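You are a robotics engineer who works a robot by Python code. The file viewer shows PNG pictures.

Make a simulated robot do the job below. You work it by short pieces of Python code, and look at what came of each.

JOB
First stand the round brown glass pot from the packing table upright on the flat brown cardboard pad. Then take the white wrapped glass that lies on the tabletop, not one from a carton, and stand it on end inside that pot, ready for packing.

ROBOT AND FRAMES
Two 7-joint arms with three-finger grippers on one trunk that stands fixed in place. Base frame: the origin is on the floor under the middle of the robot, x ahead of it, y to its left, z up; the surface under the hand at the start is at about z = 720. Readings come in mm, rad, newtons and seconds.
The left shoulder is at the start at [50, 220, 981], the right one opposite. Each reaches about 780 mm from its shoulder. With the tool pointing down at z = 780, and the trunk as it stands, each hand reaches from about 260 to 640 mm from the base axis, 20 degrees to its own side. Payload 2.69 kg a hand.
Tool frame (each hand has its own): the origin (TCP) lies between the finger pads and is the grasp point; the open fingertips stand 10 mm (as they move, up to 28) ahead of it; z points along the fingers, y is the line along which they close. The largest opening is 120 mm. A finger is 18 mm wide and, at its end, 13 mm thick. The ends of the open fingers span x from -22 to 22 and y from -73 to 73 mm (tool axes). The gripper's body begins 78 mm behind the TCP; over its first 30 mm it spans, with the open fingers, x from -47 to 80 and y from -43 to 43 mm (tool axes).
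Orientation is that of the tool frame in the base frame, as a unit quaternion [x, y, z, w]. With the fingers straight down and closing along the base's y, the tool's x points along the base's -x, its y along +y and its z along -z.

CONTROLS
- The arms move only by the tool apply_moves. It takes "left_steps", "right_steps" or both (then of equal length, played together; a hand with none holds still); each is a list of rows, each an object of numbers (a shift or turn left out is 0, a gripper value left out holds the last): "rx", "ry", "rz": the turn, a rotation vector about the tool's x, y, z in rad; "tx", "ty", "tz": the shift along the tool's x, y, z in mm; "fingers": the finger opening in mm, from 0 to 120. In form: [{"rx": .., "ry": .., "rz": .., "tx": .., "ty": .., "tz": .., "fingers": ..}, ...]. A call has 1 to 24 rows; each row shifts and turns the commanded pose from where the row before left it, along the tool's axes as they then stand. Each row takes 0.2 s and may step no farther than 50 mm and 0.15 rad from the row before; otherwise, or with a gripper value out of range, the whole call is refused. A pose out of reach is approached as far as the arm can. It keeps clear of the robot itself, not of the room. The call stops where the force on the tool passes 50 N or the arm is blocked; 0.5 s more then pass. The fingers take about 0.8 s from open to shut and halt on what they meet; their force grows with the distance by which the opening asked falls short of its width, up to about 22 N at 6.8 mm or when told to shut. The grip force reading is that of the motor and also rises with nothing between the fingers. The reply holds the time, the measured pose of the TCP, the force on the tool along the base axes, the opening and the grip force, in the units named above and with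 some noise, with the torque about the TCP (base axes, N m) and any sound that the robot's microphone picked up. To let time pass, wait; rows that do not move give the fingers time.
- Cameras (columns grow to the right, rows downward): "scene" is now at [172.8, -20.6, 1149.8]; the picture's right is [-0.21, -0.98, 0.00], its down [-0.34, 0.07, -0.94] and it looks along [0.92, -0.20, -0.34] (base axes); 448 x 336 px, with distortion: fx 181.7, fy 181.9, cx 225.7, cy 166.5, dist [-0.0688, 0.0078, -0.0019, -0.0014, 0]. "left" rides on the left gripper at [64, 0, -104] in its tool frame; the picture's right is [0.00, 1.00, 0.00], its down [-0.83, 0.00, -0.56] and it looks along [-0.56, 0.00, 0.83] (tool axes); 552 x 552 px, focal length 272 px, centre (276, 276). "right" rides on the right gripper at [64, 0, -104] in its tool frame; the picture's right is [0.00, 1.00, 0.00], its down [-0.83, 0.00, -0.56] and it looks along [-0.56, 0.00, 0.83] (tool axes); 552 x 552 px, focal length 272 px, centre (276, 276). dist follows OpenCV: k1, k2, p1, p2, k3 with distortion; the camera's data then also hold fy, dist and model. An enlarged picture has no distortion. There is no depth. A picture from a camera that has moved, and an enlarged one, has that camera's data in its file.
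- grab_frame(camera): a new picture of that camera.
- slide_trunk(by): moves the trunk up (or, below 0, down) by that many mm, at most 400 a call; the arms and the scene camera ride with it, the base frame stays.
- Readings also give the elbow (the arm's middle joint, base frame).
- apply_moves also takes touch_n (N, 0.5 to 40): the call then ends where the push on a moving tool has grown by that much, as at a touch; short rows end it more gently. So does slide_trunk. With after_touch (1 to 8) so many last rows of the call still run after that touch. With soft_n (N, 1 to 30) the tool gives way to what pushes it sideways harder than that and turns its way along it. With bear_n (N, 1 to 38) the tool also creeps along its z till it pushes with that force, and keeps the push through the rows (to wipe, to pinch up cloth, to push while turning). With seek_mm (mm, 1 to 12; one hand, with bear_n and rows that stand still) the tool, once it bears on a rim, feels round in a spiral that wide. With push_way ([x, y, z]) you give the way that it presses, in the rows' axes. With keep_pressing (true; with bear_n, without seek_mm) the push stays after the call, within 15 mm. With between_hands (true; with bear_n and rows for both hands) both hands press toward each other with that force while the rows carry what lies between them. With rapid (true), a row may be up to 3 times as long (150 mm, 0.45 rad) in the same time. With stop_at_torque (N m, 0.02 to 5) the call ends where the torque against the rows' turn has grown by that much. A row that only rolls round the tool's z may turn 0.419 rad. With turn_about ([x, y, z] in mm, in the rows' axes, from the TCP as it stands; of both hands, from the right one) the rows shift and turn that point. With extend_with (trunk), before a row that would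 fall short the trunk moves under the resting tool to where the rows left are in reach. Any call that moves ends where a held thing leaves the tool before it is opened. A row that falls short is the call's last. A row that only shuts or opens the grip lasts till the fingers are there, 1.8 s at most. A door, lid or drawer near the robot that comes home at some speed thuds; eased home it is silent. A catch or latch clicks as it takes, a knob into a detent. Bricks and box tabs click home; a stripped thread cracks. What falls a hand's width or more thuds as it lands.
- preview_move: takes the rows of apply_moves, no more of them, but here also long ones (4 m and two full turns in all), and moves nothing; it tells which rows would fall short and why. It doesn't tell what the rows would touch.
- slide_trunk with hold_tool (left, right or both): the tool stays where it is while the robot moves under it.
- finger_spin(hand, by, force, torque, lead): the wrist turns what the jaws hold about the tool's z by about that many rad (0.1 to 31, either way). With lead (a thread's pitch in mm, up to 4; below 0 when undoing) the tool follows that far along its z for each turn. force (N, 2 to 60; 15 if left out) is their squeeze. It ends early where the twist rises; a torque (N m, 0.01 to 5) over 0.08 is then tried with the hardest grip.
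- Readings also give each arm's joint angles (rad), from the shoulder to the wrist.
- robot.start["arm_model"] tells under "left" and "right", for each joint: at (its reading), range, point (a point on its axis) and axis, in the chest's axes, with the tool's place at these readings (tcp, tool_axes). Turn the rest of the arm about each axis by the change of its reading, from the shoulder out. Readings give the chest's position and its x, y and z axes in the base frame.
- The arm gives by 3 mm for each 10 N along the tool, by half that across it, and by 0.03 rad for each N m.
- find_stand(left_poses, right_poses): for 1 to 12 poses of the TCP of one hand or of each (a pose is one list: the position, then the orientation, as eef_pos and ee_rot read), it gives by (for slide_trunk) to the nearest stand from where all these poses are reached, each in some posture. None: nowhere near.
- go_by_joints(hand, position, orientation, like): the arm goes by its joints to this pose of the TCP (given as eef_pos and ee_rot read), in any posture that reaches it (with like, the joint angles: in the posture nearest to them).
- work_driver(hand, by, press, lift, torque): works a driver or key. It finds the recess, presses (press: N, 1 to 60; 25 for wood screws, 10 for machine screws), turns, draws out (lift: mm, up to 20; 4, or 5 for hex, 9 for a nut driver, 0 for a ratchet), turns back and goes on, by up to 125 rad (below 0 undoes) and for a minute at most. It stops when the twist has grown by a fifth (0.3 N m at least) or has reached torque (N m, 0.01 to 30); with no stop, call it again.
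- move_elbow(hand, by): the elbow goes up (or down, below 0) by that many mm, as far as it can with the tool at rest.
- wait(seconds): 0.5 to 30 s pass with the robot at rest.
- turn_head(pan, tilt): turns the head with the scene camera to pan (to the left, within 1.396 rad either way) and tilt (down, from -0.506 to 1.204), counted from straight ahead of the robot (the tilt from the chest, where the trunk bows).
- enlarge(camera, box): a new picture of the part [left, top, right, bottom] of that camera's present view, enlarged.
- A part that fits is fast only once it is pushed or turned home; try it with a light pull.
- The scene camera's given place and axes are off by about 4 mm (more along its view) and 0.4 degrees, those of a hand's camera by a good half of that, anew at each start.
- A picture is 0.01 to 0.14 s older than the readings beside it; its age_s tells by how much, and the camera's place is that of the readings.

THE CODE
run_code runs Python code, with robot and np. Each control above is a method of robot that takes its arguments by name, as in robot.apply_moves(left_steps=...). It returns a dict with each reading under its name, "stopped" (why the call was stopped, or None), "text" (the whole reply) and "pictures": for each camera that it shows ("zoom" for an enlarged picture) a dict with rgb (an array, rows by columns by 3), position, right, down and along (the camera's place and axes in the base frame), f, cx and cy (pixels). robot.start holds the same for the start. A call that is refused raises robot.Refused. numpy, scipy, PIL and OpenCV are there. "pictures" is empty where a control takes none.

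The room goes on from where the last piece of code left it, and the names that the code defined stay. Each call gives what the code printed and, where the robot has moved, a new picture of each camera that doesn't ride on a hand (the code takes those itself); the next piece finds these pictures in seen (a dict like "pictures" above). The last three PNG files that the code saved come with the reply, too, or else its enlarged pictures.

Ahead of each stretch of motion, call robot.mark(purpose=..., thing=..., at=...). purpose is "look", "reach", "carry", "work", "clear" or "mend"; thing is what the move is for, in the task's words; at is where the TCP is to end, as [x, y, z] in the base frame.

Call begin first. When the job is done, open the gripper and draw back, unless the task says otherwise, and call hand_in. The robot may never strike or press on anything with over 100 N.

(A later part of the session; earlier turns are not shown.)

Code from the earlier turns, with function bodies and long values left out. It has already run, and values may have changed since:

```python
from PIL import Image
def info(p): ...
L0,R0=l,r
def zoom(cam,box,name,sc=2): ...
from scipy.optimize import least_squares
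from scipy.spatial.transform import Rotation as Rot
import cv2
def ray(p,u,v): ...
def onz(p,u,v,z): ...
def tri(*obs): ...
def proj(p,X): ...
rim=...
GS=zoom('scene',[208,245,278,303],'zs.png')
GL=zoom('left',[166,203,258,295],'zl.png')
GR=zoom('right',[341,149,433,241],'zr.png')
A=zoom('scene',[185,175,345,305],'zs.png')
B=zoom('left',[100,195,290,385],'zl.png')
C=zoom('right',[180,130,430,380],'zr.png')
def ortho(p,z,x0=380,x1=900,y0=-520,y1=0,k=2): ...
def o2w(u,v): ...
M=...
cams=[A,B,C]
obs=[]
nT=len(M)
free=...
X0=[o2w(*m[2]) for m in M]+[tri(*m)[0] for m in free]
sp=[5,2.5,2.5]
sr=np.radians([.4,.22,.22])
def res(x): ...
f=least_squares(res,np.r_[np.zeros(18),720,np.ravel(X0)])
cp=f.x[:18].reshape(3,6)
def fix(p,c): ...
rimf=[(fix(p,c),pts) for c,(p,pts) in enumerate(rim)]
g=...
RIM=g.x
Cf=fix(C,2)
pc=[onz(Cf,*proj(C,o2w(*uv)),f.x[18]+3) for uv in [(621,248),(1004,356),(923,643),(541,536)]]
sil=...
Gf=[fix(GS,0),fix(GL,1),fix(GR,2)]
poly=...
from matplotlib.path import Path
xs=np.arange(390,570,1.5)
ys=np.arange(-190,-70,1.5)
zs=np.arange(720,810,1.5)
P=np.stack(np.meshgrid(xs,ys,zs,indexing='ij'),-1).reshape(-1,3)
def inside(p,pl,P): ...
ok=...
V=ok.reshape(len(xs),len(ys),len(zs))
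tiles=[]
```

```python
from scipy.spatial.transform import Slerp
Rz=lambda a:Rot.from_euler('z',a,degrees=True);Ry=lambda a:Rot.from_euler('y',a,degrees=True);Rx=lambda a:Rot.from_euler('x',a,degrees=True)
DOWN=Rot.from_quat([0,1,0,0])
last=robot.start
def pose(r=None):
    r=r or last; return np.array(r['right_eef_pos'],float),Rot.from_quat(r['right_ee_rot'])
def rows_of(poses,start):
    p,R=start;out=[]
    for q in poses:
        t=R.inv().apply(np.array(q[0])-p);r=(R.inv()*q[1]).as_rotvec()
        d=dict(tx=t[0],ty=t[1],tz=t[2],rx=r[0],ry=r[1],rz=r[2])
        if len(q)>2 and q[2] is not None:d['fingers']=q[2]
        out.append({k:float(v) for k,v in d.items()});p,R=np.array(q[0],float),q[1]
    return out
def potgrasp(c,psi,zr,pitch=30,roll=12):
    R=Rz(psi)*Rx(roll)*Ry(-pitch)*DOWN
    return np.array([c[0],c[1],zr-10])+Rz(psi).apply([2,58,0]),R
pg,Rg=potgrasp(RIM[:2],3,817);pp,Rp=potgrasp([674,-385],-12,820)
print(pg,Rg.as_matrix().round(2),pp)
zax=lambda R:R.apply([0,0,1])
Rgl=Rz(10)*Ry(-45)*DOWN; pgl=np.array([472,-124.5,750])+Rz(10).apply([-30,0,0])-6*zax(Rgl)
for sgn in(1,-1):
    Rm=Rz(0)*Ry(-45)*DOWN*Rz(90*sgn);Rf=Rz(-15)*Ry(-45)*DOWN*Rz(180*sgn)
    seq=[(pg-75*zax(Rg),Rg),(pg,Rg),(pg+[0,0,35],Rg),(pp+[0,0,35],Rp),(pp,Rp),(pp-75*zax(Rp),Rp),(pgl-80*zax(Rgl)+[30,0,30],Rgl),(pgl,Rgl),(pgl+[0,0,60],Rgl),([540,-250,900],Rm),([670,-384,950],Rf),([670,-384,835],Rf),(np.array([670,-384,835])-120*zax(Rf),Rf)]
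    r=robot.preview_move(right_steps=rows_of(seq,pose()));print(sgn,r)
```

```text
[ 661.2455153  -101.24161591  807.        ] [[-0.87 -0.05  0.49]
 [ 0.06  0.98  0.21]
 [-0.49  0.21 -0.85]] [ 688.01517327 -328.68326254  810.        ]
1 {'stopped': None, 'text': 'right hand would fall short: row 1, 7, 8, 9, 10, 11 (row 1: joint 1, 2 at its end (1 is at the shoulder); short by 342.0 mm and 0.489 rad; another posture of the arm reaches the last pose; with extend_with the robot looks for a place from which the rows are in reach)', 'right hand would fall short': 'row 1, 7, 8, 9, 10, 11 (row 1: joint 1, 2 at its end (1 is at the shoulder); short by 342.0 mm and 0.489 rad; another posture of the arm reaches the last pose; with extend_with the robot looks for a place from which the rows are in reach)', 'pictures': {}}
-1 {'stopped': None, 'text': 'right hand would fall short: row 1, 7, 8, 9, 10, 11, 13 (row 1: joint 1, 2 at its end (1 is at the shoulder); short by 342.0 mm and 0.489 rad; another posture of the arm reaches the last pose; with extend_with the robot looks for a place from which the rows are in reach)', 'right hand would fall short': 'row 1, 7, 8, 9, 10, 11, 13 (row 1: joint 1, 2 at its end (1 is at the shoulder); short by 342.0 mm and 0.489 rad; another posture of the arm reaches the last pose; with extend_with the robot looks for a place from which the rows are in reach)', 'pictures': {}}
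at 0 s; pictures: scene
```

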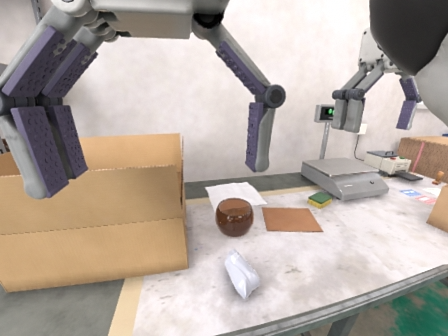

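```python
am=robot.start['arm_model']['right'];q0=np.array(am['at']);rng=np.array(am['range'])
CP=np.array(robot.start['chest position']);CA=np.array(robot.start['chest axes']).T
TA=np.array(am['tool_axes'])
print((CA@TA).round(2),(CA@TA.T).round(2))
pts=np.array(am['point']);axs=np.array(am['axis']);axs/=np.linalg.norm(axs,axis=1)[:,None]
def fk(q,full=False):
    R=np.eye(3);t=np.zeros(3);J=[]
    for i in range(7):
        J.append(CP+CA@(R@pts[i]+t))
        Ri=cv2.Rodrigues(axs[i]*(q[i]-q0[i]))[0]
        t=t+R@(pts[i]-Ri@pts[i]);R=R@Ri
    p=CP+CA@(R@np.array(am['tcp'])+t);Rt=CA@R@TA.T
    return (p,Rt,np.array(J)) if full else (p,Rt)
print(fk(q0,True))
def ik(p,R,qs,w=0.5):
    Rm=R.as_matrix()
    def rs(q):
        a,b=fk(q);return np.r_[a-p,200*cv2.Rodrigues(Rm.T@b)[0].ravel(),w*(q-qs)]
    s=least_squares(rs,np.clip(qs,rng[:,0]+.011,rng[:,1]-.011),bounds=(rng[:,0]+.01,rng[:,1]-.01),max_nfev=80)
    return s.x,np.linalg.norm(s.fun[:6])
rg=np.random.default_rng(0)
for name,(p,R) in dict(pre=seq[0],glass=seq[7],fin=seq[11]).items():
    print(name)
    for k in range(22):
        q,e=ik(np.array(p),R,rg.uniform(rng[:,0],rng[:,1]))
        if e<1: print(q.round(2),fk(q,True)[2][3].round())
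```

```text
[[-0.63  0.   -0.78]
 [ 0.    1.   -0.  ]
 [ 0.78 -0.   -0.63]] [[-1.  0.  0.]
 [ 0.  1. -0.]
 [-0. -0. -1.]]
(array([ 384.025  , -318.17954, 1119.80616]), array([[-9.9997602e-01,  4.7888000e-04,  1.5217400e-03],
       [ 5.2358000e-04,  9.9999994e-01, -4.9626000e-04],
       [-1.5218400e-03, -5.7636000e-04, -9.9997608e-01]]), array([[  48.71716, -153.704  ,  981.384  ],
       [  48.70396, -219.704  ,  981.384  ],
       [  97.05034, -190.61508, 1048.05948],
       [ 220.46294, -148.44332, 1207.21356],
       [ 279.51882, -189.65675, 1262.23212],
       [ 383.62626, -318.08035, 1340.16828],
       [ 383.7357 , -318.08015, 1285.1562 ]]))
pre
[ 2.47  0.44  1.05  1.32 -1.31 -0.88  0.83] [ 301. -321. 1090.]
[ 2.45  0.45  1.11  1.32 -1.36 -0.91  0.84] [ 302. -324. 1084.]
[ 1.71  0.31  2.43  1.32  0.85  1.64 -2.5 ] [ 325. -291.  917.]
[ 2.8  -0.04  0.16  1.32  0.14 -0.51  0.02] [ 274. -205. 1168.]
[ 2.73  0.19  0.5   1.32 -0.62 -0.57  0.52] [ 284. -263. 1150.]
[ 2.55  0.39  0.9   1.32  1.97  0.79 -2.35] [ 296. -310. 1108.]
[ 2.26  0.5   1.43  1.32 -1.6  -1.09  0.86] [ 310. -336. 1042.]
[ 1.9   0.45  2.04  1.32  1.14  1.43 -2.36] [ 321. -324.  963.]
[ 2.77 -0.39 -0.35  1.32 -2.07  0.73  2.61] [ 266. -118. 1149.]
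[ 1.76  0.36  2.32  1.32  0.94  1.58 -2.45] [ 324. -303.  929.]
[ 2.24  0.51  1.47  1.32 -1.62 -1.11  0.86] [ 311. -337. 1038.]
glass
[ 1.54  0.86  1.77  2.41  0.48  1.48 -1.83] [ 238. -423.  889.]
[ 1.36  0.83  1.96  2.41 -2.69 -1.53  1.2 ] [ 227. -416.  859.]
[ 1.67  0.87  1.62  2.41  0.5   1.43 -1.74] [ 246. -425.  913.]
[ 2.9  -0.39  0.1   2.41 -0.09  0.79  0.34] [ 240. -106. 1172.]
[ 0.99  0.64  2.37  2.41 -2.81 -1.67  0.87] [ 194. -378.  783.]
[ 1.97  0.85  1.3   2.41  0.52  1.33 -1.56] [ 260. -421.  965.]
[-0.78  2.43 -2.26  2.41 -2.62 -1.16  1.88] [ 276. -393. 1043.]
[ 1.56  0.87  1.75  2.41  0.48  1.47 -1.81] [ 239. -423.  893.]
[-0.63  2.56 -2.44  2.41  0.5   1.07 -1.08] [ 281. -366. 1083.]
[ 2.09  0.82  1.17  2.41  0.53  1.28 -1.48] [ 266. -416.  987.]
[ 2.69  0.35  0.48  2.41  0.41  0.94 -0.75] [ 282. -306. 1136.]
[ 2.27  0.76  0.98  2.41  0.53  1.21 -1.34] [ 273. -403. 1022.]
[ 1.53  0.86  1.78  2.41  0.48  1.48 -1.83] [ 237. -423.  888.]
fin
[ 2.46 -0.17 -0.78  1.25  1.58 -0.52  2.14] [ 319. -191. 1089.]
[-1.01  2.29 -1.74  1.25  1.1   0.93  0.86] [ 261. -420. 1002.]
[ 2.61  0.06 -0.37  1.25 -2.17  0.23 -0.77] [ 304. -248. 1122.]
[ 2.65  0.18 -0.19  1.25  0.19 -0.15  2.99] [ 295. -278. 1127.]
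[ 2.11 -0.34 -1.45  1.25  2.02 -0.92  2.29] [ 332. -150. 1004.]
[ 2.64  0.17 -0.2   1.25 -2.85  0.16 -0.24] [ 296. -275. 1127.]
[ 2.66  0.26 -0.08  1.25 -0.41 -0.16 -2.79] [ 291. -296. 1127.]
[2.66 0.32 0.01 1.25 2.35 0.2  0.65] [ 287. -310. 1125.]
[ 1.56 -0.12 -2.47  1.25  2.68 -1.37  2.76] [ 320. -204.  874.]
[2.53 0.67 0.63 1.25 1.47 0.59 1.  ] [ 267. -389. 1077.]
[2.19 0.84 1.3  1.25 1.15 0.89 0.88] [ 261. -419. 1012.]
[-0.62  2.46 -2.5   1.25  1.47  0.59  1.  ] [ 267. -389. 1077.]
[1.93 0.85 1.76 1.25 0.96 1.06 0.77] [ 261. -420.  967.]
[1.97 0.85 1.69 1.25 0.99 1.03 0.79] [ 261. -421.  975.]
[2.33 0.81 1.06 1.25 1.25 0.8  0.93] [ 262. -413. 1035.]
[2.26 0.83 1.18 1.25 1.2  0.84 0.91] [ 261. -416. 1024.]
[2.61 0.54 0.36 1.25 1.69 0.42 1.  ] [ 274. -361. 1103.]
[-0.6   2.49 -2.56  1.25 -1.64 -0.56 -2.13] [ 268. -384. 1082.]
at 0 s; pictures: none, as the robot has not moved
```

```python
pre=(pg-85*zax(Rg),Rg)
for qs in ([1.9,0.45,2.04,1.32,1.14,1.43,-2.36],[2.26,.5,1.43,1.32,-1.6,-1.09,.86],[2.55,.39,.9,1.32,-1.17,-.79,.8],[2.73,.19,.5,1.32,-.62,-.57,.52],[2.26,.5,1.43,1.32,1.54,1.09,-2.3]):
    q,e=ik(*pre,np.array(qs));print(q.round(2),round(e,2))
    for s in np.linspace(0,1,7):
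        p,R,J=fk(q0+(q-q0)*s,True);print('   ',p.round(),R[:,2].round(2),R[:,0].round(2),J[3].round())
print(robot.find_stand(right_poses=[list(map(float,np.r_[p,R.as_quat()])) for p,R in seq[:12]]))
```

```text
[ 1.92  0.46  2.05  1.34  1.15  1.45 -2.35] 0.0
    [ 384. -318. 1120.] [ 0. -0. -1.] [-1.  0. -0.] [ 220. -148. 1207.]
    [ 528. -284.  940.] [ 0.11  0.14 -0.98] [-0.86 -0.48 -0.17] [ 270. -179. 1168.]
    [ 605. -157.  804.] [ 0.3   0.4  -0.87] [-0.64 -0.59 -0.49] [ 305. -205. 1122.]
    [639. -31. 766.] [ 0.51  0.54 -0.67] [-0.52 -0.43 -0.74] [ 325. -228. 1076.]
    [658.  19. 796.] [ 0.68  0.45 -0.58] [-0.55 -0.22 -0.81] [ 334. -254. 1036.]
    [657. -19. 842.] [ 0.68  0.28 -0.67] [-0.69 -0.04 -0.72] [ 333. -287. 1000.]
    [ 620. -119.  879.] [ 0.49  0.21 -0.85] [-0.87  0.06 -0.49] [ 320. -328.  967.]
[ 2.27  0.52  1.45  1.34 -1.6  -1.12  0.87] 0.0
    [ 384. -318. 1120.] [ 0. -0. -1.] [-1.  0. -0.] [ 220. -148. 1207.]
    [ 390. -341.  997.] [-0.41 -0.01 -0.91] [-0.91  0.12  0.4 ] [ 258. -184. 1183.]
    [ 391. -338.  895.] [-0.61 -0.15 -0.78] [-0.79  0.09  0.6 ] [ 286. -215. 1153.]
    [ 412. -308.  813.] [-0.56 -0.3  -0.77] [-0.8  -0.03  0.6 ] [ 304. -244. 1122.]
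    [ 461. -242.  763.] [-0.31 -0.29 -0.9 ] [-0.91 -0.19  0.38] [ 314. -273. 1093.]
    [ 535. -161.  778.] [ 0.06 -0.07 -1.  ] [-0.98 -0.21 -0.05] [ 315. -305. 1068.]
    [ 620. -119.  879.] [ 0.49  0.21 -0.85] [-0.87  0.06 -0.49] [ 308. -340. 1045.]
[ 2.56  0.41  0.93  1.34 -1.2  -0.82  0.81] 0.0
    [ 384. -318. 1120.] [ 0. -0. -1.] [-1.  0. -0.] [ 220. -148. 1207.]
    [ 398. -354. 1022.] [-0.27 -0.04 -0.96] [-0.95  0.16  0.26] [ 246. -180. 1194.]
    [ 413. -365.  934.] [-0.41 -0.15 -0.9 ] [-0.9   0.19  0.38] [ 266. -209. 1177.]
    [ 444. -348.  860.] [-0.37 -0.26 -0.89] [-0.93  0.12  0.35] [ 281. -236. 1158.]
    [ 495. -294.  809.] [-0.16 -0.26 -0.95] [-0.99  0.01  0.16] [ 290. -262. 1141.]
    [ 559. -208.  808.] [ 0.16 -0.09 -0.98] [-0.99 -0.05 -0.15] [ 294. -288. 1125.]
    [ 620. -119.  879.] [ 0.49  0.21 -0.85] [-0.87  0.06 -0.49] [ 293. -316. 1111.]
[ 2.74  0.23  0.54  1.34 -0.69 -0.6   0.57] 0.0
    [ 384. -318. 1120.] [ 0. -0. -1.] [-1.  0. -0.] [ 220. -148. 1207.]
    [ 410. -354. 1042.] [-0.15 -0.07 -0.99] [-0.98  0.14  0.14] [ 238. -172. 1199.]
    [ 438. -367.  968.] [-0.21 -0.16 -0.96] [-0.97  0.18  0.18] [ 252. -194. 1190.]
    [ 475. -353.  902.] [-0.16 -0.22 -0.96] [-0.98  0.15  0.13] [ 264. -215. 1180.]
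    [ 524. -305.  854.] [ 0.01 -0.21 -0.98] [-1.    0.07 -0.02] [ 272. -234. 1170.]
    [ 577. -223.  841.] [ 0.25 -0.06 -0.97] [-0.97  0.02 -0.25] [ 277. -253. 1161.]
    [ 620. -119.  879.] [ 0.49  0.21 -0.85] [-0.87  0.06 -0.49] [ 280. -272. 1153.]
[ 2.27  0.52  1.45  1.34  1.54  1.12 -2.27] 0.0
    [ 384. -318. 1120.] [ 0. -0. -1.] [-1.  0. -0.] [ 220. -148. 1207.]
    [ 523. -304.  985.] [ 0.2   0.16 -0.97] [-0.88 -0.4  -0.24] [ 258. -184. 1183.]
    [ 620. -224.  885.] [ 0.43  0.37 -0.83] [-0.68 -0.47 -0.56] [ 286. -215. 1153.]
    [ 676. -146.  842.] [ 0.63  0.43 -0.64] [-0.56 -0.31 -0.77] [ 304. -244. 1122.]
    [ 695. -105.  835.] [ 0.75  0.33 -0.58] [-0.57 -0.12 -0.81] [ 314. -273. 1093.]
    [ 675. -100.  846.] [ 0.7   0.21 -0.69] [-0.71  0.03 -0.71] [ 315. -305. 1068.]
    [ 620. -119.  879.] [ 0.49  0.21 -0.85] [-0.87  0.06 -0.49] [ 307. -340. 1045.]
{'stopped': None, 'text': 'by: None', 'by': None, 'pictures': {}}
at 0 s; pictures: scene
```

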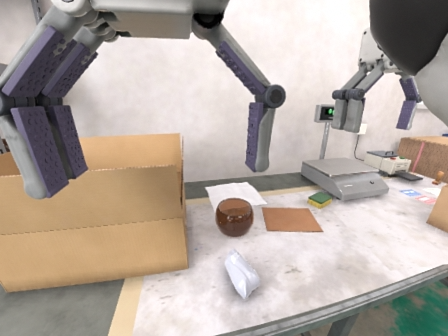

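```python
for p,R in seq: print(np.round(p),robot.find_stand(right_poses=[list(map(float,np.r_[p,R.as_quat()]))])['text'])
p0,R0_=pose()
def sl(Ra,Rb,s): return Ra*Rot.from_rotvec((Ra.inv()*Rb).as_rotvec()*s)
for mid,s in (([560,-290,1060],.6),([540,-330,1040],.5),([600,-300,1080],1),([500,-330,1100],.3)):
    sq=[(mid,sl(R0_,Rg,s)),pre]+seq[1:9]
    print(mid,robot.preview_move(right_steps=rows_of(sq,pose()))['text'])
```

```text
[ 625. -117.  871.] by: 0.0
[ 661. -101.  807.] by: -100.0
[ 661. -101.  842.] by: 0.0
[ 688. -329.  845.] by: None
[ 688. -329.  810.] by: -100.0
[ 649. -334.  874.] by: 0.0
[ 413. -140.  841.] by: -100.0
[ 438. -130.  754.] by: 0.0
[ 438. -130.  814.] by: 0.0
[ 540 -250  900] by: 0.0
[ 670 -384  950] by: 0.0
[ 670 -384  835] by: 0.0
[ 588. -362.  920.] by: 0.0
[560, -290, 1060] right hand would fall short: row 2, 3, 4, 5, 8 (row 2: the arm would meet the other arm; short by 192.0 mm and 0.175 rad; another posture of the arm reaches the last pose; with extend_with the robot looks for a place from which the rows are in reach)
[540, -330, 1040] right hand would fall short: row 2, 8, 9, 10 (row 2: the arm would meet the other arm; short by 195.0 mm and 0.209 rad; another posture of the arm reaches the last pose; with extend_with the robot looks for a place from which the rows are in reach)
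[600, -300, 1080] right hand would fall short: row 2, 8, 9, 10 (row 2: the arm would meet the other arm; short by 179.0 mm and 0.0 rad; another posture of the arm reaches the last pose; with extend_with the robot looks for a place from which the rows are in reach)
[500, -330, 1100] right hand would fall short: row 2, 8, 9, 10 (row 2: the arm would meet the other arm; short by 227.0 mm and 0.279 rad; another posture of the arm reaches the last pose; with extend_with the robot looks for a place from which the rows are in reach)
at 0 s; pictures: scene
```

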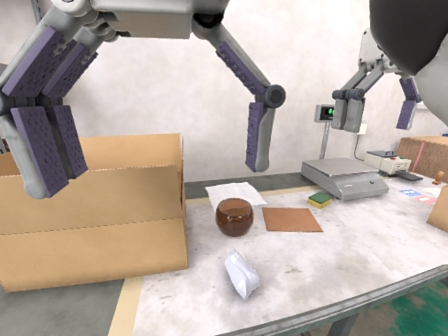

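```python
pg,Rg=potgrasp(RIM[:2],3,817,pitch=35);pp,Rp=potgrasp([674,-385],-10,820,pitch=35)
pre=(pg-80*zax(Rg),Rg)
for p,R in [(pp,Rp),(pp+[0,0,30],Rp),(pg,Rg)]: print(np.round(p),robot.find_stand(right_poses=[list(map(float,np.r_[p,R.as_quat()]))])['text'], ik(p,R,np.array([2.27,.52,1.45,1.34,1.54,1.12,-2.27]))[0].round(2))
for tp,s in (([470,-260,1040],.5),([470,-260,1040],1),([510,-200,1000],.7),([510,-200,1000],1),(pg-170*zax(Rg),1),(pg-130*zax(Rg),1)):
  R=sl(R0_,Rg,s)
  for qs in ([2.4,.5,1.4,1.5,1.5,1.1,-2.2],[2.7,.4,.9,1.5,1.9,.8,-2.2],[2.4,.5,1.4,1.5,-1.6,-1.1,.9],[2.7,.4,.9,1.5,-1.2,-.8,.9],[2.9,.3,.6,1.5,-.7,-.8,.6]):
    q,e=ik(np.array(tp),R,np.array(qs))
    path=np.array([fk(q0+(q-q0)*t)[0] for t in np.linspace(0,1,15)])
    L=np.linalg.norm(np.diff(path,axis=0),axis=1).sum()+np.linalg.norm(pre[0]-tp)
    print(np.round(tp),s,q.round(2),round(e,1),'len',round(L),'minz',path[:,2].min().round(),'mid',path[7].round(),'elb',fk(q,True)[2][3].round())
```

```text
[ 686. -328.  810.] by: -100.0 [ 2.09  0.7   1.44  0.98  1.54  0.9  -2.59]
[ 686. -328.  840.] by: 0.0 [ 2.14  0.7   1.45  0.97  1.56  0.96 -2.61]
[ 661. -101.  807.] by: -100.0 [ 2.14  0.41  1.34  1.2   1.42  0.88 -2.23]
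[ 470 -260 1040] 0.5 [ 2.73  0.85  1.46  1.49  1.91  1.73 -2.45] 0.0 len 890 minz 967.0 mid [ 704. -270.  969.] elb [ 211. -420. 1119.]
[ 470 -260 1040] 0.5 [ 2.96  0.81  1.11  1.49  2.08  1.57 -2.52] 0.0 len 853 minz 1001.0 mid [ 694. -327. 1029.] elb [ 188. -413. 1151.]
[ 470 -260 1040] 0.5 [ 2.72  0.85  1.49  1.49 -1.24 -1.74  0.7 ] 0.0 len 695 minz 905.0 mid [ 355. -290.  912.] elb [ 213. -421. 1117.]
[ 470 -260 1040] 0.5 [ 2.96  0.81  1.11  1.49 -1.06 -1.57  0.62] 0.0 len 649 minz 925.0 mid [ 364. -319.  935.] elb [ 188. -413. 1151.]
[ 470 -260 1040] 0.5 [ 2.96  0.81  1.11  1.49 -1.06 -1.57  0.62] 0.0 len 649 minz 925.0 mid [ 364. -319.  935.] elb [ 188. -413. 1151.]
[ 470 -260 1040] 1 [ 2.58  1.08  1.7   1.82  1.72  1.53 -2.32] 0.0 len 958 minz 878.0 mid [ 655. -212.  878.] elb [ 183. -464. 1071.]
[ 470 -260 1040] 1 [ 2.96  1.06  1.22  1.82  1.86  1.34 -2.36] 0.0 len 825 minz 954.0 mid [ 654. -302.  954.] elb [ 154. -461. 1109.]
[ 470 -260 1040] 1 [ 2.58  1.08  1.71  1.82 -1.42 -1.53  0.82] 0.0 len 834 minz 851.0 mid [ 323. -285.  861.] elb [ 183. -464. 1071.]
[ 470 -260 1040] 1 [ 2.96  1.06  1.22  1.82 -1.28 -1.34  0.78] 0.0 len 774 minz 875.0 mid [ 335. -332.  891.] elb [ 154. -461. 1109.]
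[ 470 -260 1040] 1 [ 2.96  1.06  1.22  1.82 -1.28 -1.34  0.78] 0.0 len 774 minz 875.0 mid [ 335. -332.  891.] elb [ 154. -461. 1109.]
[ 510 -200 1000] 0.7 [ 2.63  0.79  1.45  1.6   1.8   1.47 -2.3 ] 0.0 len 805 minz 911.0 mid [ 683. -225.  913.] elb [ 235. -407. 1108.]
[ 510 -200 1000] 0.7 [ 2.93  0.71  1.    1.6   2.05  1.24 -2.39] 0.0 len 737 minz 969.0 mid [ 680. -294.  995.] elb [ 205. -392. 1159.]
[ 510 -200 1000] 0.7 [ 2.62  0.79  1.47  1.6  -1.35 -1.48  0.85] 0.0 len 714 minz 854.0 mid [ 357. -296.  873.] elb [ 236. -407. 1106.]
[ 510 -200 1000] 0.7 [ 2.81  0.76  1.19  1.6  -1.2  -1.34  0.8 ] 0.0 len 681 minz 871.0 mid [ 368. -320.  892.] elb [ 218. -401. 1137.]
[ 510 -200 1000] 0.7 [ 2.96  0.7   0.96  1.6  -1.06 -1.21  0.74] 0.0 len 653 minz 889.0 mid [ 378. -337.  911.] elb [ 202. -389. 1164.]
[ 510 -200 1000] 1 [ 2.53  0.92  1.59  1.81  1.62  1.37 -2.19] 0.0 len 856 minz 853.0 mid [ 644. -194.  853.] elb [ 221. -435. 1079.]
[ 510 -200 1000] 1 [ 2.95  0.85  1.02  1.81  1.85  1.08 -2.24] 0.0 len 714 minz 944.0 mid [ 647. -287.  950.] elb [ 186. -423. 1141.]
[ 510 -200 1000] 1 [ 2.52  0.92  1.6   1.81 -1.52 -1.37  0.95] 0.0 len 804 minz 818.0 mid [ 333. -300.  841.] elb [ 222. -435. 1078.]
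[ 510 -200 1000] 1 [ 2.96  0.85  1.01  1.81 -1.28 -1.07  0.9 ] 0.0 len 737 minz 857.0 mid [ 355. -355.  883.] elb [ 185. -422. 1143.]
[ 510 -200 1000] 1 [ 2.96  0.85  1.01  1.81 -1.28 -1.07  0.9 ] 0.0 len 737 minz 857.0 mid [ 355. -355.  883.] elb [ 185. -422. 1143.]
[ 565. -135.  943.] 1 [ 2.47  0.69  1.41  1.67  1.53  1.16 -2.09] 0.0 len 716 minz 840.0 mid [ 647. -182.  844.] elb [ 268. -384. 1083.]
[ 565. -135.  943.] 1 [ 2.75  0.6   1.    1.67  1.77  0.9  -2.12] 0.0 len 627 minz 906.0 mid [ 654. -238.  921.] elb [ 246. -366. 1140.]
[ 565. -135.  943.] 1 [ 2.47  0.69  1.41  1.67 -1.61 -1.16  1.05] 0.0 len 753 minz 787.0 mid [ 368. -324.  829.] elb [ 268. -384. 1083.]
[ 565. -135.  943.] 1 [ 2.74  0.61  1.02  1.67 -1.39 -0.91  1.03] 0.0 len 707 minz 820.0 mid [ 390. -360.  864.] elb [ 247. -367. 1138.]
[ 565. -135.  943.] 1 [ 2.96  0.44  0.66  1.67 -1.07 -0.65  0.9 ] 0.0 len 657 minz 861.0 mid [ 416. -381.  904.] elb [ 226. -329. 1187.]
[ 588. -127.  911.] 1 [ 2.41  0.64  1.36  1.6   1.5   1.07 -2.1 ] 0.0 len 660 minz 828.0 mid [ 647. -179.  835.] elb [ 282. -371. 1072.]
[ 588. -127.  911.] 1 [ 2.73  0.51  0.87  1.6   1.81  0.75 -2.13] 0.0 len 574 minz 897.0 mid [ 656. -237.  928.] elb [ 261. -342. 1141.]
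[ 588. -127.  911.] 1 [ 2.43  0.63  1.34  1.6  -1.63 -1.06  1.04] 0.0 len 729 minz 770.0 mid [ 383. -336.  823.] elb [ 281. -370. 1076.]
[ 588. -127.  911.] 1 [ 2.74  0.5   0.86  1.6  -1.32 -0.74  1.01] 0.0 len 672 minz 817.0 mid [ 413. -377.  870.] elb [ 260. -340. 1143.]
[ 588. -127.  911.] 1 [ 2.92  0.29  0.5   1.6  -0.86 -0.48  0.77] 0.0 len 612 minz 860.0 mid [ 446. -384.  913.] elb [ 243. -289. 1189.]
at 0 s; pictures: scene
```

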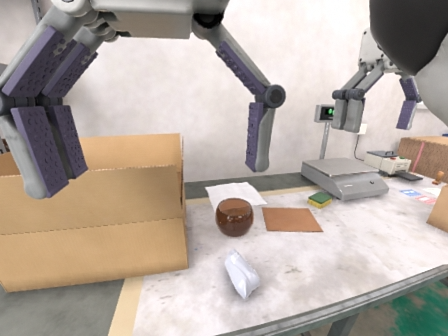

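```python
K1=zoom('scene',[130,120,260,280],'zs.png');K2=zoom('left',[230,250,400,420],'zl.png',1);K3=zoom('right',[380,210,552,430],'zr.png',1)
hp=np.array([[22,73,10],[-22,73,10],[9,-73,10],[0,92,-40],[0,-92,-40],[80,43,-78],[-47,43,-78],[80,-43,-78]])
for back,qs in((115,[2.73,.51,.87,1.6,1.81,.75,-2.13]),(115,[2.82,.4,.7,1.55,1.95,.6,-2.2])):
    q,e=ik(pg-back*zax(Rg),Rg,np.array(qs));print(q.round(2))
    for s in np.linspace(0,1,11):
        p,R,J=fk(q0+(q-q0)*s,True);H=p+hp@R.T;print('   ',p.round(),'ymax',H[:,1].max().round(),'zmin',H[:,2].min().round(),J[3].round())
print(onz(L0,279,269,720),[onz(L0,275,390,z).round() for z in(800,900,1000)])
```

```text
zs.png (333, 448, 3)
zl.png (552, 552, 3)
zr.png (552, 552, 3)
[ 2.7   0.48  0.87  1.57  1.8   0.73 -2.13]
    [ 384. -318. 1120.] ymax -226.0 zmin 1110.0 [ 220. -148. 1207.]
    [ 457. -327. 1061.] ymax -241.0 zmin 1046.0 [ 234. -170. 1203.]
    [ 524. -314. 1010.] ymax -237.0 zmin 992.0 [ 245. -191. 1196.]
    [ 581. -288.  970.] ymax -213.0 zmin 951.0 [ 255. -210. 1189.]
    [ 626. -259.  942.] ymax -185.0 zmin 923.0 [ 262. -229. 1181.]
    [ 658. -233.  922.] ymax -158.0 zmin 903.0 [ 268. -247. 1173.]
    [ 675. -210.  908.] ymax -136.0 zmin 881.0 [ 272. -265. 1165.]
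    [ 678. -189.  897.] ymax -110.0 zmin 869.0 [ 274. -282. 1157.]
    [ 665. -167.  889.] ymax -86.0 zmin 862.0 [ 274. -300. 1150.]
    [ 637. -145.  889.] ymax -62.0 zmin 861.0 [ 272. -318. 1142.]
    [ 596. -124.  899.] ymax -42.0 zmin 871.0 [ 269. -336. 1135.]
[ 2.79  0.4   0.7   1.57  1.97  0.61 -2.2 ]
    [ 384. -318. 1120.] ymax -226.0 zmin 1110.0 [ 220. -148. 1207.]
    [ 456. -324. 1069.] ymax -238.0 zmin 1054.0 [ 231. -168. 1204.]
    [ 522. -311. 1027.] ymax -234.0 zmin 1009.0 [ 240. -186. 1200.]
    [ 580. -288.  995.] ymax -212.0 zmin 978.0 [ 248. -204. 1195.]
    [ 626. -263.  974.] ymax -189.0 zmin 954.0 [ 254. -221. 1189.]
    [ 659. -242.  959.] ymax -167.0 zmin 936.0 [ 259. -237. 1184.]
    [ 678. -224.  944.] ymax -149.0 zmin 912.0 [ 263. -253. 1178.]
    [ 682. -206.  928.] ymax -125.0 zmin 895.0 [ 265. -269. 1173.]
    [ 670. -183.  911.] ymax -100.0 zmin 886.0 [ 265. -284. 1167.]
    [ 641. -155.  900.] ymax -72.0 zmin 873.0 [ 264. -300. 1162.]
    [ 596. -124.  899.] ymax -42.0 zmin 871.0 [ 261. -316. 1158.]
[530.21262382   3.85293056 720.        ] [array([845.,  -6., 800.]), array([694.,  -5., 900.]), array([ 543.,   -4., 1000.])]
at 0 s; pictures: zs.png, zl.png, zr.png
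```

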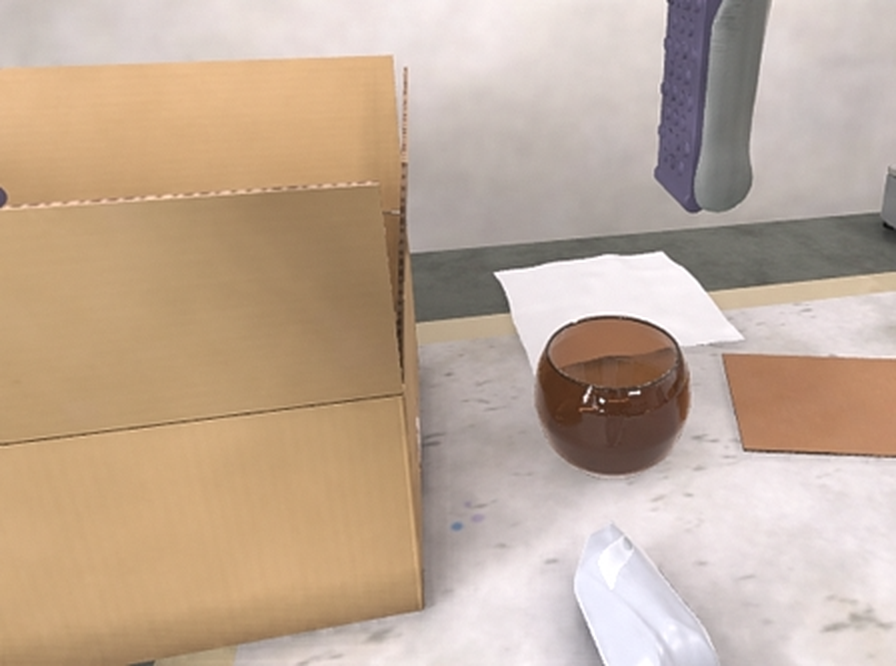

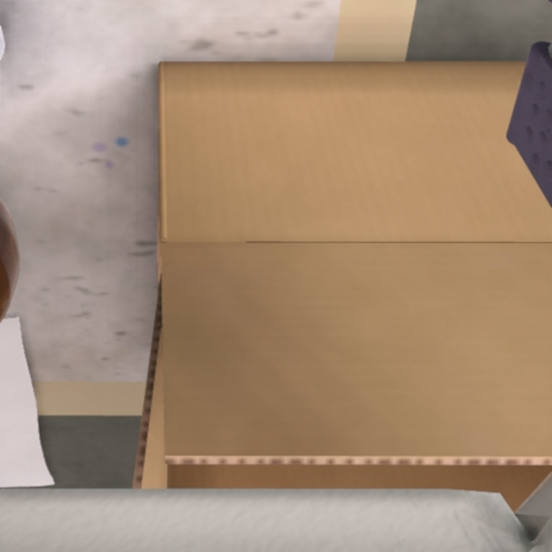

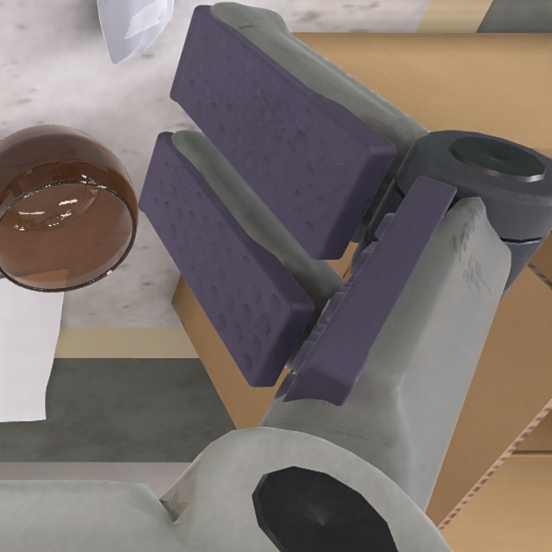

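```python
def L(a): return [float(x) for x in a]
tp=pg-125*zax(Rg)
q,e=ik(tp,Rg,np.array([2.72,.51,.88,1.6,1.8,.75,-2.13]));print(q.round(2))
robot.mark(purpose='reach',thing='round brown glass pot',at=L(pg))
last=robot.go_by_joints(hand='right',position=L(tp),orientation=L(Rg.as_quat()),like=L(q))
print(last['text'])
R1=robot.grab_frame(camera='right')['pictures']['right'];R1['sc']=2
Image.fromarray(R1['rgb']).resize((1104,1104),Image.LANCZOS).save('r.png')
```

```text
[ 2.71  0.5   0.88  1.59  1.8   0.75 -2.13]
clock: 3.5
left_eef_pos: [281.7, -1.7, 1110.9]
left_ee_rot: [0.0, 1.0, -0.001, -0.001]
left_contact_force: [-0.5, 0.7, 0.9]
left_ft_torque: [-0.01, -0.02, 0.01]
left_width: 120.1
left_gripper_force: 0.0
left_joint angles: [2.962, 0.155, 1.635, 1.34, -0.661, -1.918, 1.389]
left_elbow: [218.4, 237.2, 1218.4]
right_eef_pos: [591.6, -127.0, 907.3]
right_ee_rot: [0.006, 0.948, 0.108, 0.298]
right_contact_force: [1.0, -0.3, 0.2]
right_ft_torque: [-0.02, 0.02, 0.0]
right_width: 120.1
right_gripper_force: 0.0
right_joint angles: [2.707, 0.513, 0.899, 1.599, 1.778, 0.764, -2.119]
right_elbow: [265.5, -347.9, 1137.3]
trunk travel left (down, up): [-352.0, 86.0]
chest position: [30.8, 0.5, 989.7]
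chest axes: [[0.9021, -0.0001, -0.4315], [0.0, 1.0, -0.0001], [0.4315, 0.0, 0.9021]]
head pan, tilt: [-0.209, 0.351]
at 4 s; pictures: scene, r.png
```

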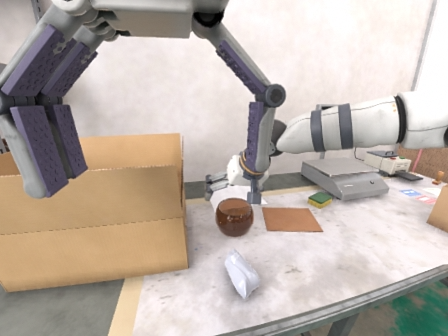

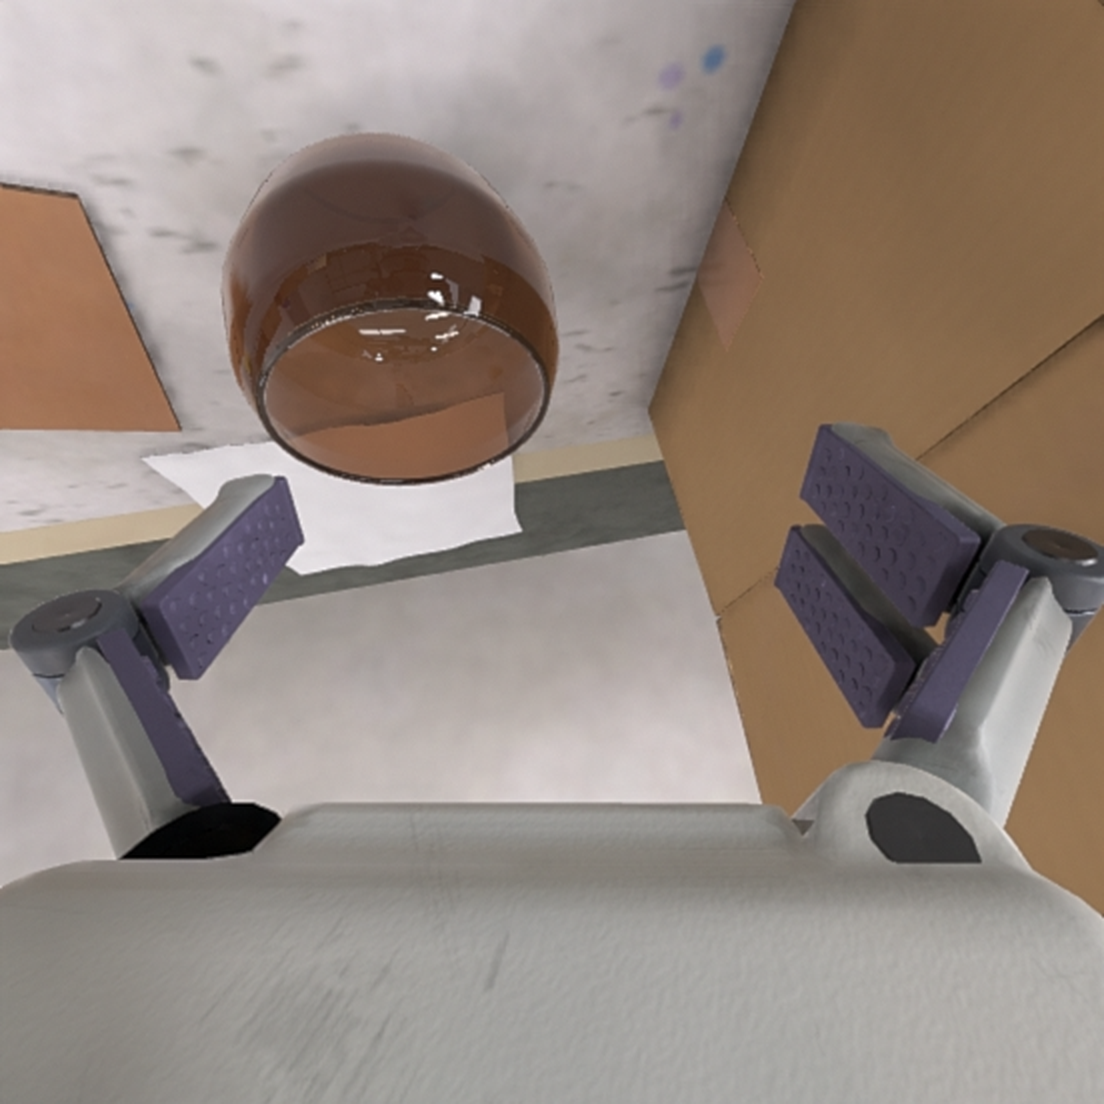

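```python
def circ(c,r,n=np.array([0,0,1.]),N=36):
    a=np.cross(n,[0,1,0]);a/=np.linalg.norm(a);b=np.cross(n,a);t=np.linspace(0,2*np.pi,N,endpoint=False)
    return np.array(c)+r*(np.outer(np.cos(t),a)+np.outer(np.sin(t),b))
def show(p,name,P=None):
    sc=p.get('sc',1);im=cv2.resize(p['rgb'],None,fx=sc,fy=sc,interpolation=cv2.INTER_CUBIC)
    if P is not None:
        for u,v in proj(p,P): cv2.circle(im,(int(u),int(v)),2,(0,255,0),-1)
    Image.fromarray(im).save(name)
Z1=zoom('right',[100,60,290,250],'r.png');show(Z1,'r.png',circ(RIM[:3],RIM[3]))
rp=[(257,395),(410,299),(553,385),(400,486),(300,328),(510,322),(300,462),(510,454)]
g=least_squares(lambda x:[np.linalg.norm(onz(R1,u,v,817)[:2]-x[:2])-x[2] for u,v in rp],[660,-160,56]);print(g.x,g.fun.round(1))
print(onz(R1,77,197,724),onz(R1,179,429,724))
Rm=Rz(0)*Ry(-45)*DOWN*Rz(90);Rf=Rz(-15)*Ry(-45)*DOWN*Rz(180)
seq=[(pg,Rg),(pg+[0,0,30],Rg),(pp+[0,0,30],Rp),(pp,Rp),(pp-75*zax(Rp),Rp),(pgl-80*zax(Rgl)+[30,0,30],Rgl),(pgl,Rgl),(pgl+[0,0,60],Rgl),([540,-250,900],Rm),([670,-384,950],Rf),([670,-384,835],Rf),(np.array([670,-384,835])-120*zax(Rf),Rf)]
print(robot.preview_move(right_steps=rows_of(seq,pose()))['text'])
```

```text
r.png (552, 552, 3)
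[ 660.49262141 -159.03476402   55.69930512] [-0.8  0.1 -0.1  0.8 -0.1  0.8  0.4 -0.9]
[ 628.06326611 -267.82807512  724.        ] [ 767.77572383 -308.3893853   724.        ]
right hand would fall short: row 6 (row 6: joint 4 at its end (1 is at the shoulder); short by 16.0 mm and 0.017 rad; another posture of the arm reaches the last pose; with extend_with the robot looks for a place from which the rows are in reach)
at 4 s; pictures: scene, r.png
```

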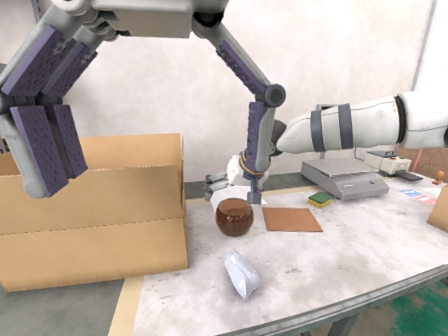

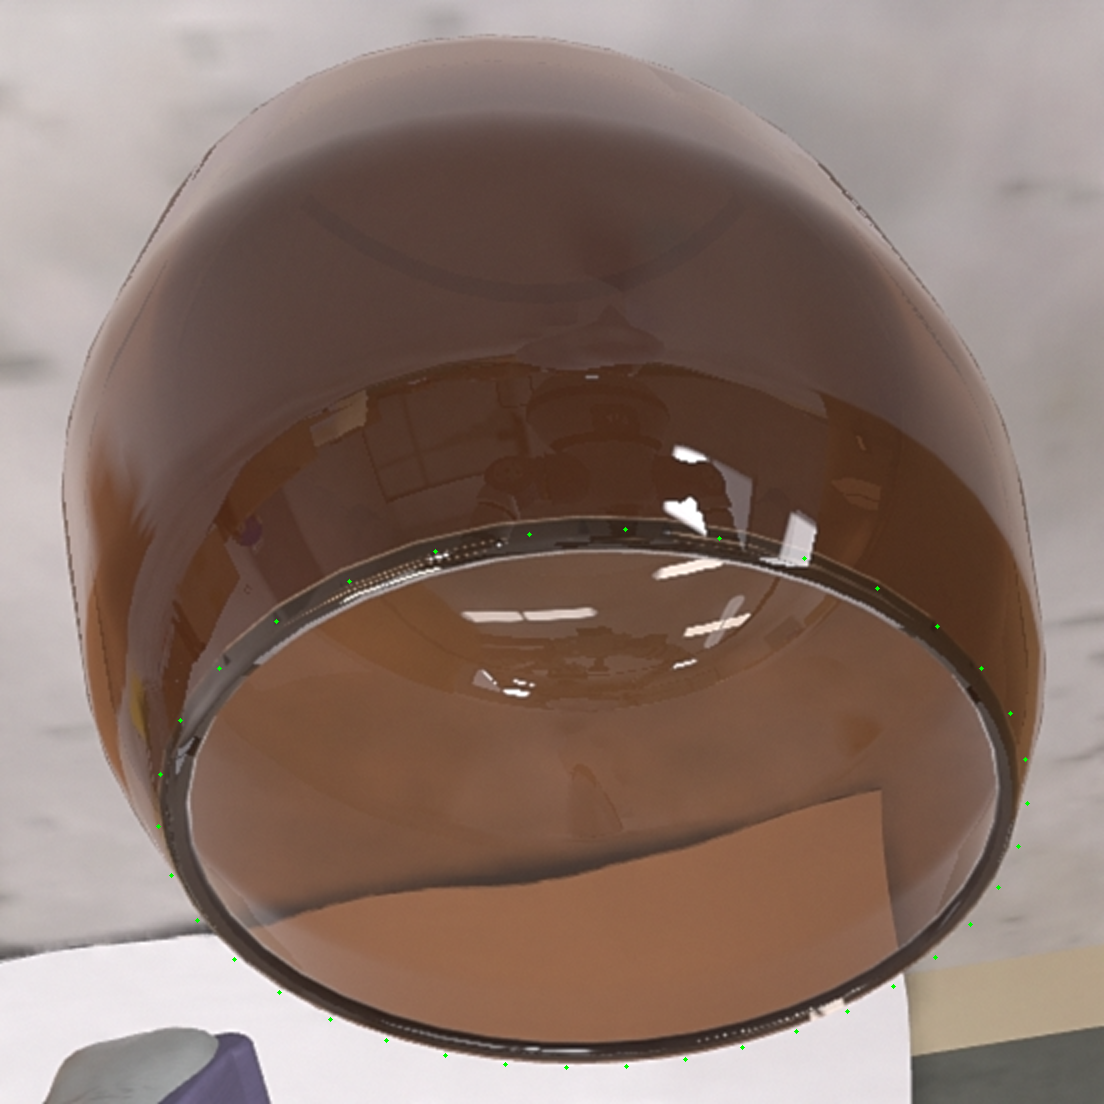

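```python
def brief(r):
    print({k:r[k] for k in r if k.startswith('right') or k in('stopped','clock','chest position') or not(k.startswith('left') or k in('text','pictures','chest axes','head pan, tilt','trunk travel left (down, up)'))})
def go(poses,start=None,**kw):
    global last,cmd
    last=robot.apply_moves(right_steps=rows_of(poses,start or pose()),**kw);cmd=(np.array(poses[-1][0],float),poses[-1][1]);brief(last);return last
pg,Rg=potgrasp([661,-159.2],3,817,pitch=35)
p0,Ra=pose()
ps=[(p0+(pg-p0)*s,sl(Ra,Rg,s),36) for s in(.12,.32,.55,.75,.89,.97)]+[(pg,Rg,24),(pg,Rg,0)]
go(ps)
R2=robot.grab_frame(camera='right')['pictures']['right'];R2['sc']=2;show(R2,'r.png',circ([661,-159.2,817],55.8))
Z2=zoom('left',[150,275,262,387],'zl.png');show(fix(Z2,1),'zl.png',circ(RIM[:3],RIM[3]))
```

```text
{'stopped': None, 'clock': 6.7, 'right_eef_pos': [659.7, -101.0, 807.0], 'right_ee_rot': [0.007, 0.949, 0.108, 0.295], 'right_contact_force': [-0.1, -0.6, 0.8], 'right_ft_torque': [0.17, 0.04, -0.01], 'right_width': 7.9, 'right_gripper_force': 22.2, 'right_joint angles': [2.37, 0.319, 0.915, 1.22, 1.756, 0.639, -2.218], 'right_elbow': [318.1, -288.8, 1063.7], "right joints allow a turn about the tool's z of": [5.76, -0.698], 'chest position': [31.0, 0.5, 989.7]}
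zl.png (552, 552, 3)
at 7 s; pictures: scene, r.png, zl.png
```

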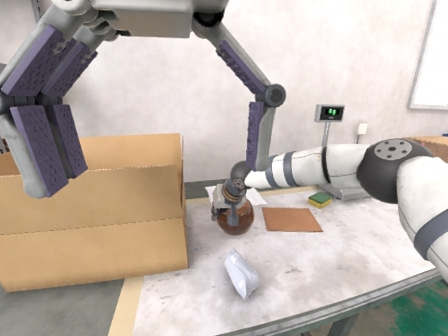

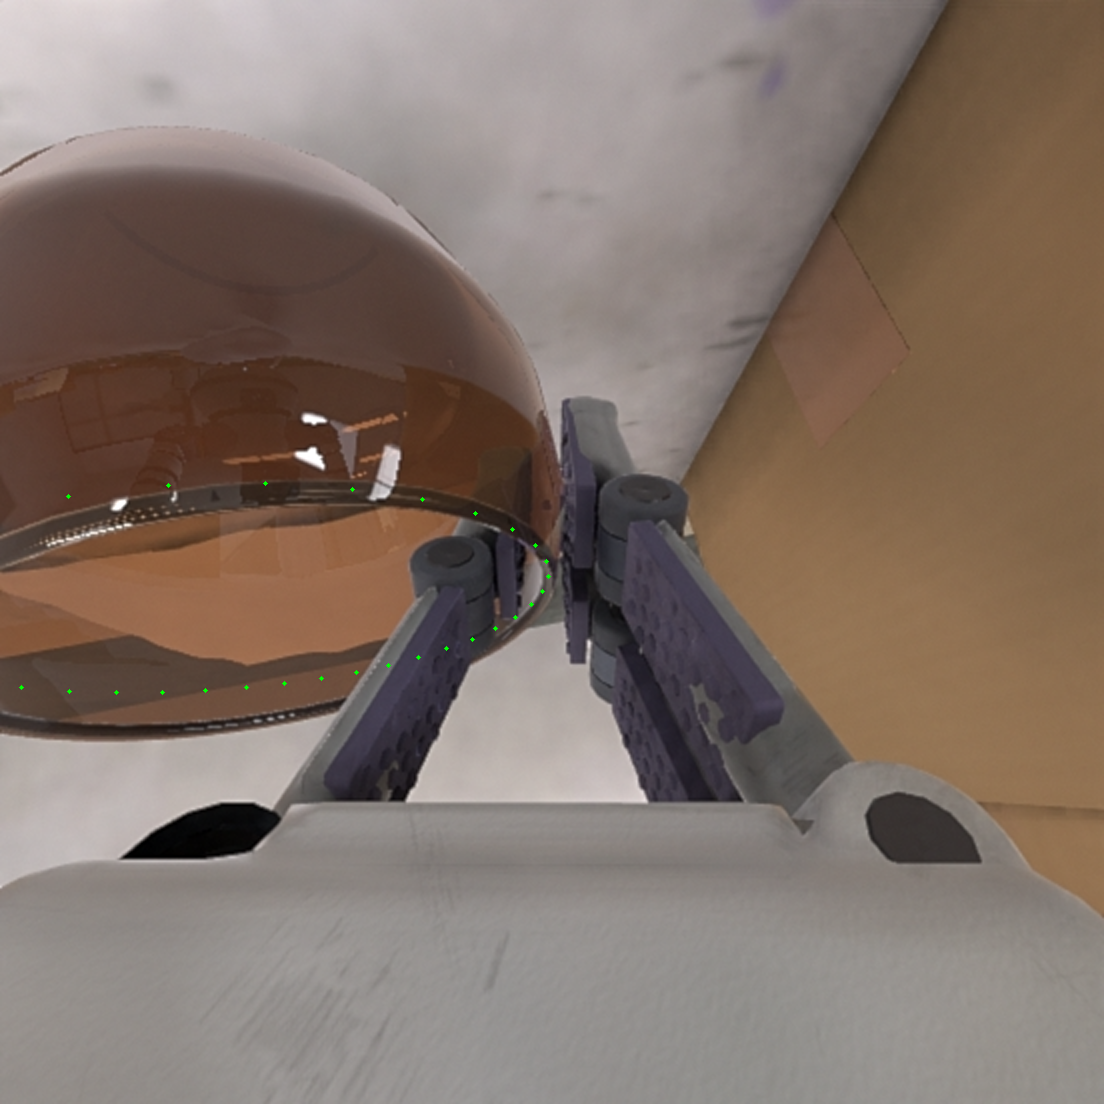

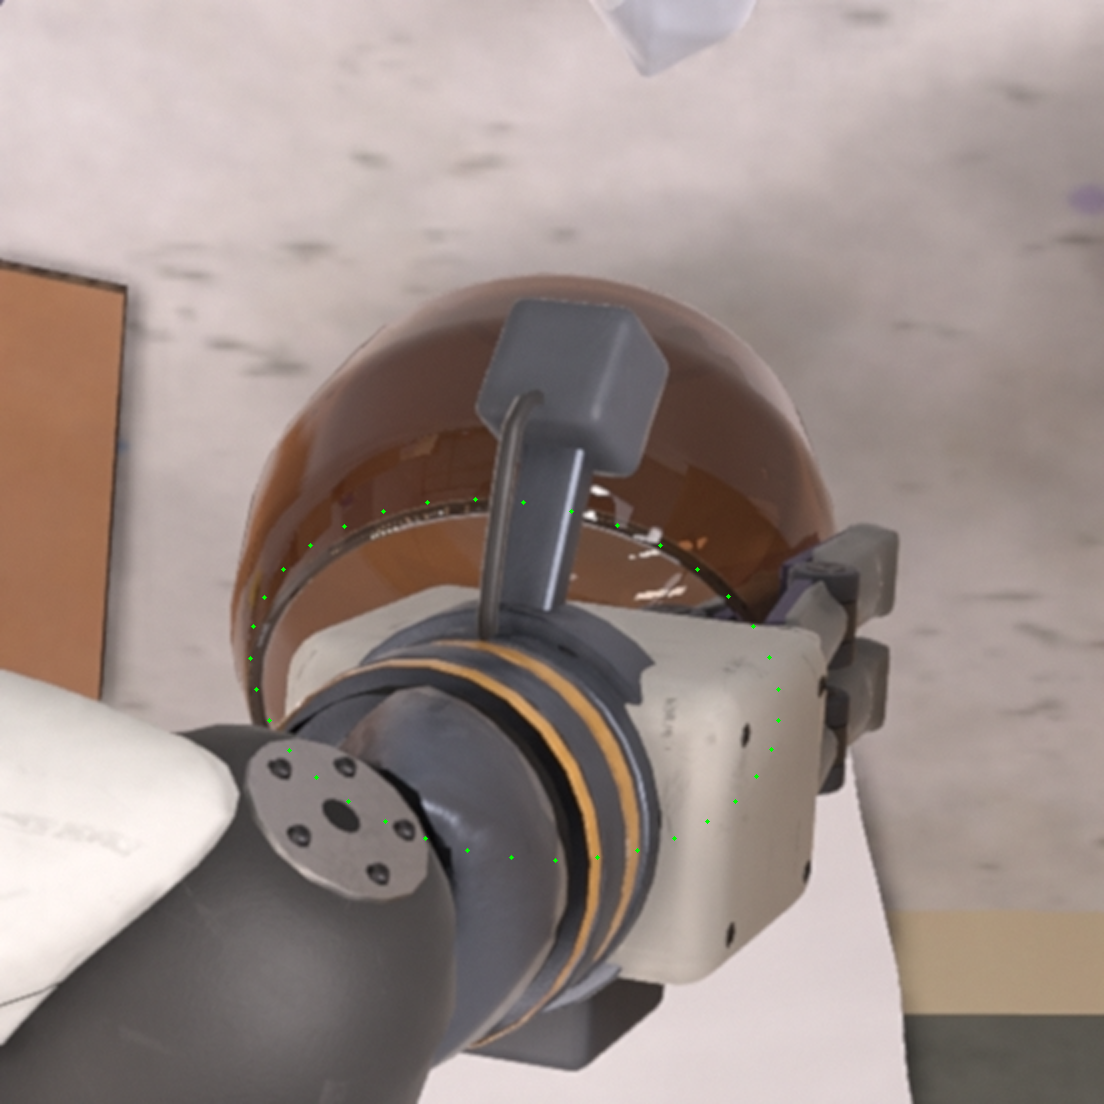

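```python
def fitrim(obs,x0,r=55.8):
    def rs(x):
        n=np.array([x[3],x[4],1]);n/=np.linalg.norm(n);out=[]
        C_=circ(x[:3],r,n,720)
        for p,pts in obs:
            uv=proj(p,C_).astype('f4');dist=np.linalg.norm(x[:3]-np.array(p['position']))
            out+=[cv2.pointPolygonTest(uv.reshape(-1,1,2),(float(u),float(v)),True)/p.get('sc',1)/p['f']*dist for u,v in pts]
        return out
    g=least_squares(rs,np.r_[x0,0.01,0.01],diff_step=[1e-4,1e-3,1e-4,.1,.1]);print('rimfit',g.x.round(3),g.fun.round(1));return g.x
x=fitrim([(R2,[(0,540),(100,506),(215,486),(310,483),(450,500),(520,532),(554,578),(520,631),(330,711),(150,739),(0,735)])],[661,-159,820])
n=np.array([x[3],x[4],1]);n/=np.linalg.norm(n)
p0,Ra=pose();cT=Ra.inv().apply(x[:3]-p0)
lev=Rot.from_rotvec(np.cross(n,[0,0,1]))
PAD=np.array([672.5,-384])
Rp=Rz(-13)*sl(Ra,lev*Ra,.8);pp=np.array([*PAD,820])-Rp.apply(cT);print(pp)
ps=[]
for s,h in((0,8),(.02,22),(.1,33),(.24,38),(.42,40),(.6,40),(.77,37),(.9,32),(.98,25),(1,18)):
    ps.append((p0+(pp-p0)*s+[0,0,h],sl(Ra,Rp,s)))
t=robot.preview_move(right_steps=rows_of(ps+[(pp,Rp)],pose()))['text'];print(t)
if 'would fall short:' not in t:
    robot.mark(purpose='carry',thing='round brown glass pot',at=L(pp))
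    go(ps)
    R3=robot.grab_frame(camera='right')['pictures']['right'];R3['sc']=2
    p1,R1_=pose();nT=Ra.inv().apply(n);show(R3,'r.png',circ(p1+R1_.apply(cT),55.8,R1_.apply(nT)))
    Z3=fix(zoom('scene',[250,175,335,240],'zs.png'),0);show(Z3,'zs.png',circ(p1+R1_.apply(cT),55.8,R1_.apply(nT)))
```

```text
rimfit [ 6.64438e+02 -1.57881e+02  8.21434e+02 -8.70000e-02  9.10000e-02] [ 0.8 -0.3 -0.7 -0.3  0.1  0.9 -0.5 -0.1  0.6  0.2 -0.4]
[ 680.05895062 -326.46065719  810.08338043]
every row is in reach
{'stopped': None, 'clock': 9.3, 'right_eef_pos': [678.5, -326.4, 829.8], 'right_ee_rot': [0.132, 0.946, 0.109, 0.276], 'right_contact_force': [-0.4, -0.4, -2.3], 'right_ft_torque': [0.15, -0.03, 0.0], 'right_width': 7.9, 'right_gripper_force': 21.6, 'right_joint angles': [2.295, 0.667, 1.07, 0.935, 1.979, 0.843, -2.693], 'right_elbow': [291.2, -380.8, 1036.6], "right joints allow a turn about the tool's z of": [5.934, -0.349], 'chest position': [31.0, 0.4, 989.7]}
zs.png (333, 448, 3)
at 9 s; pictures: scene, r.png, zs.png
```

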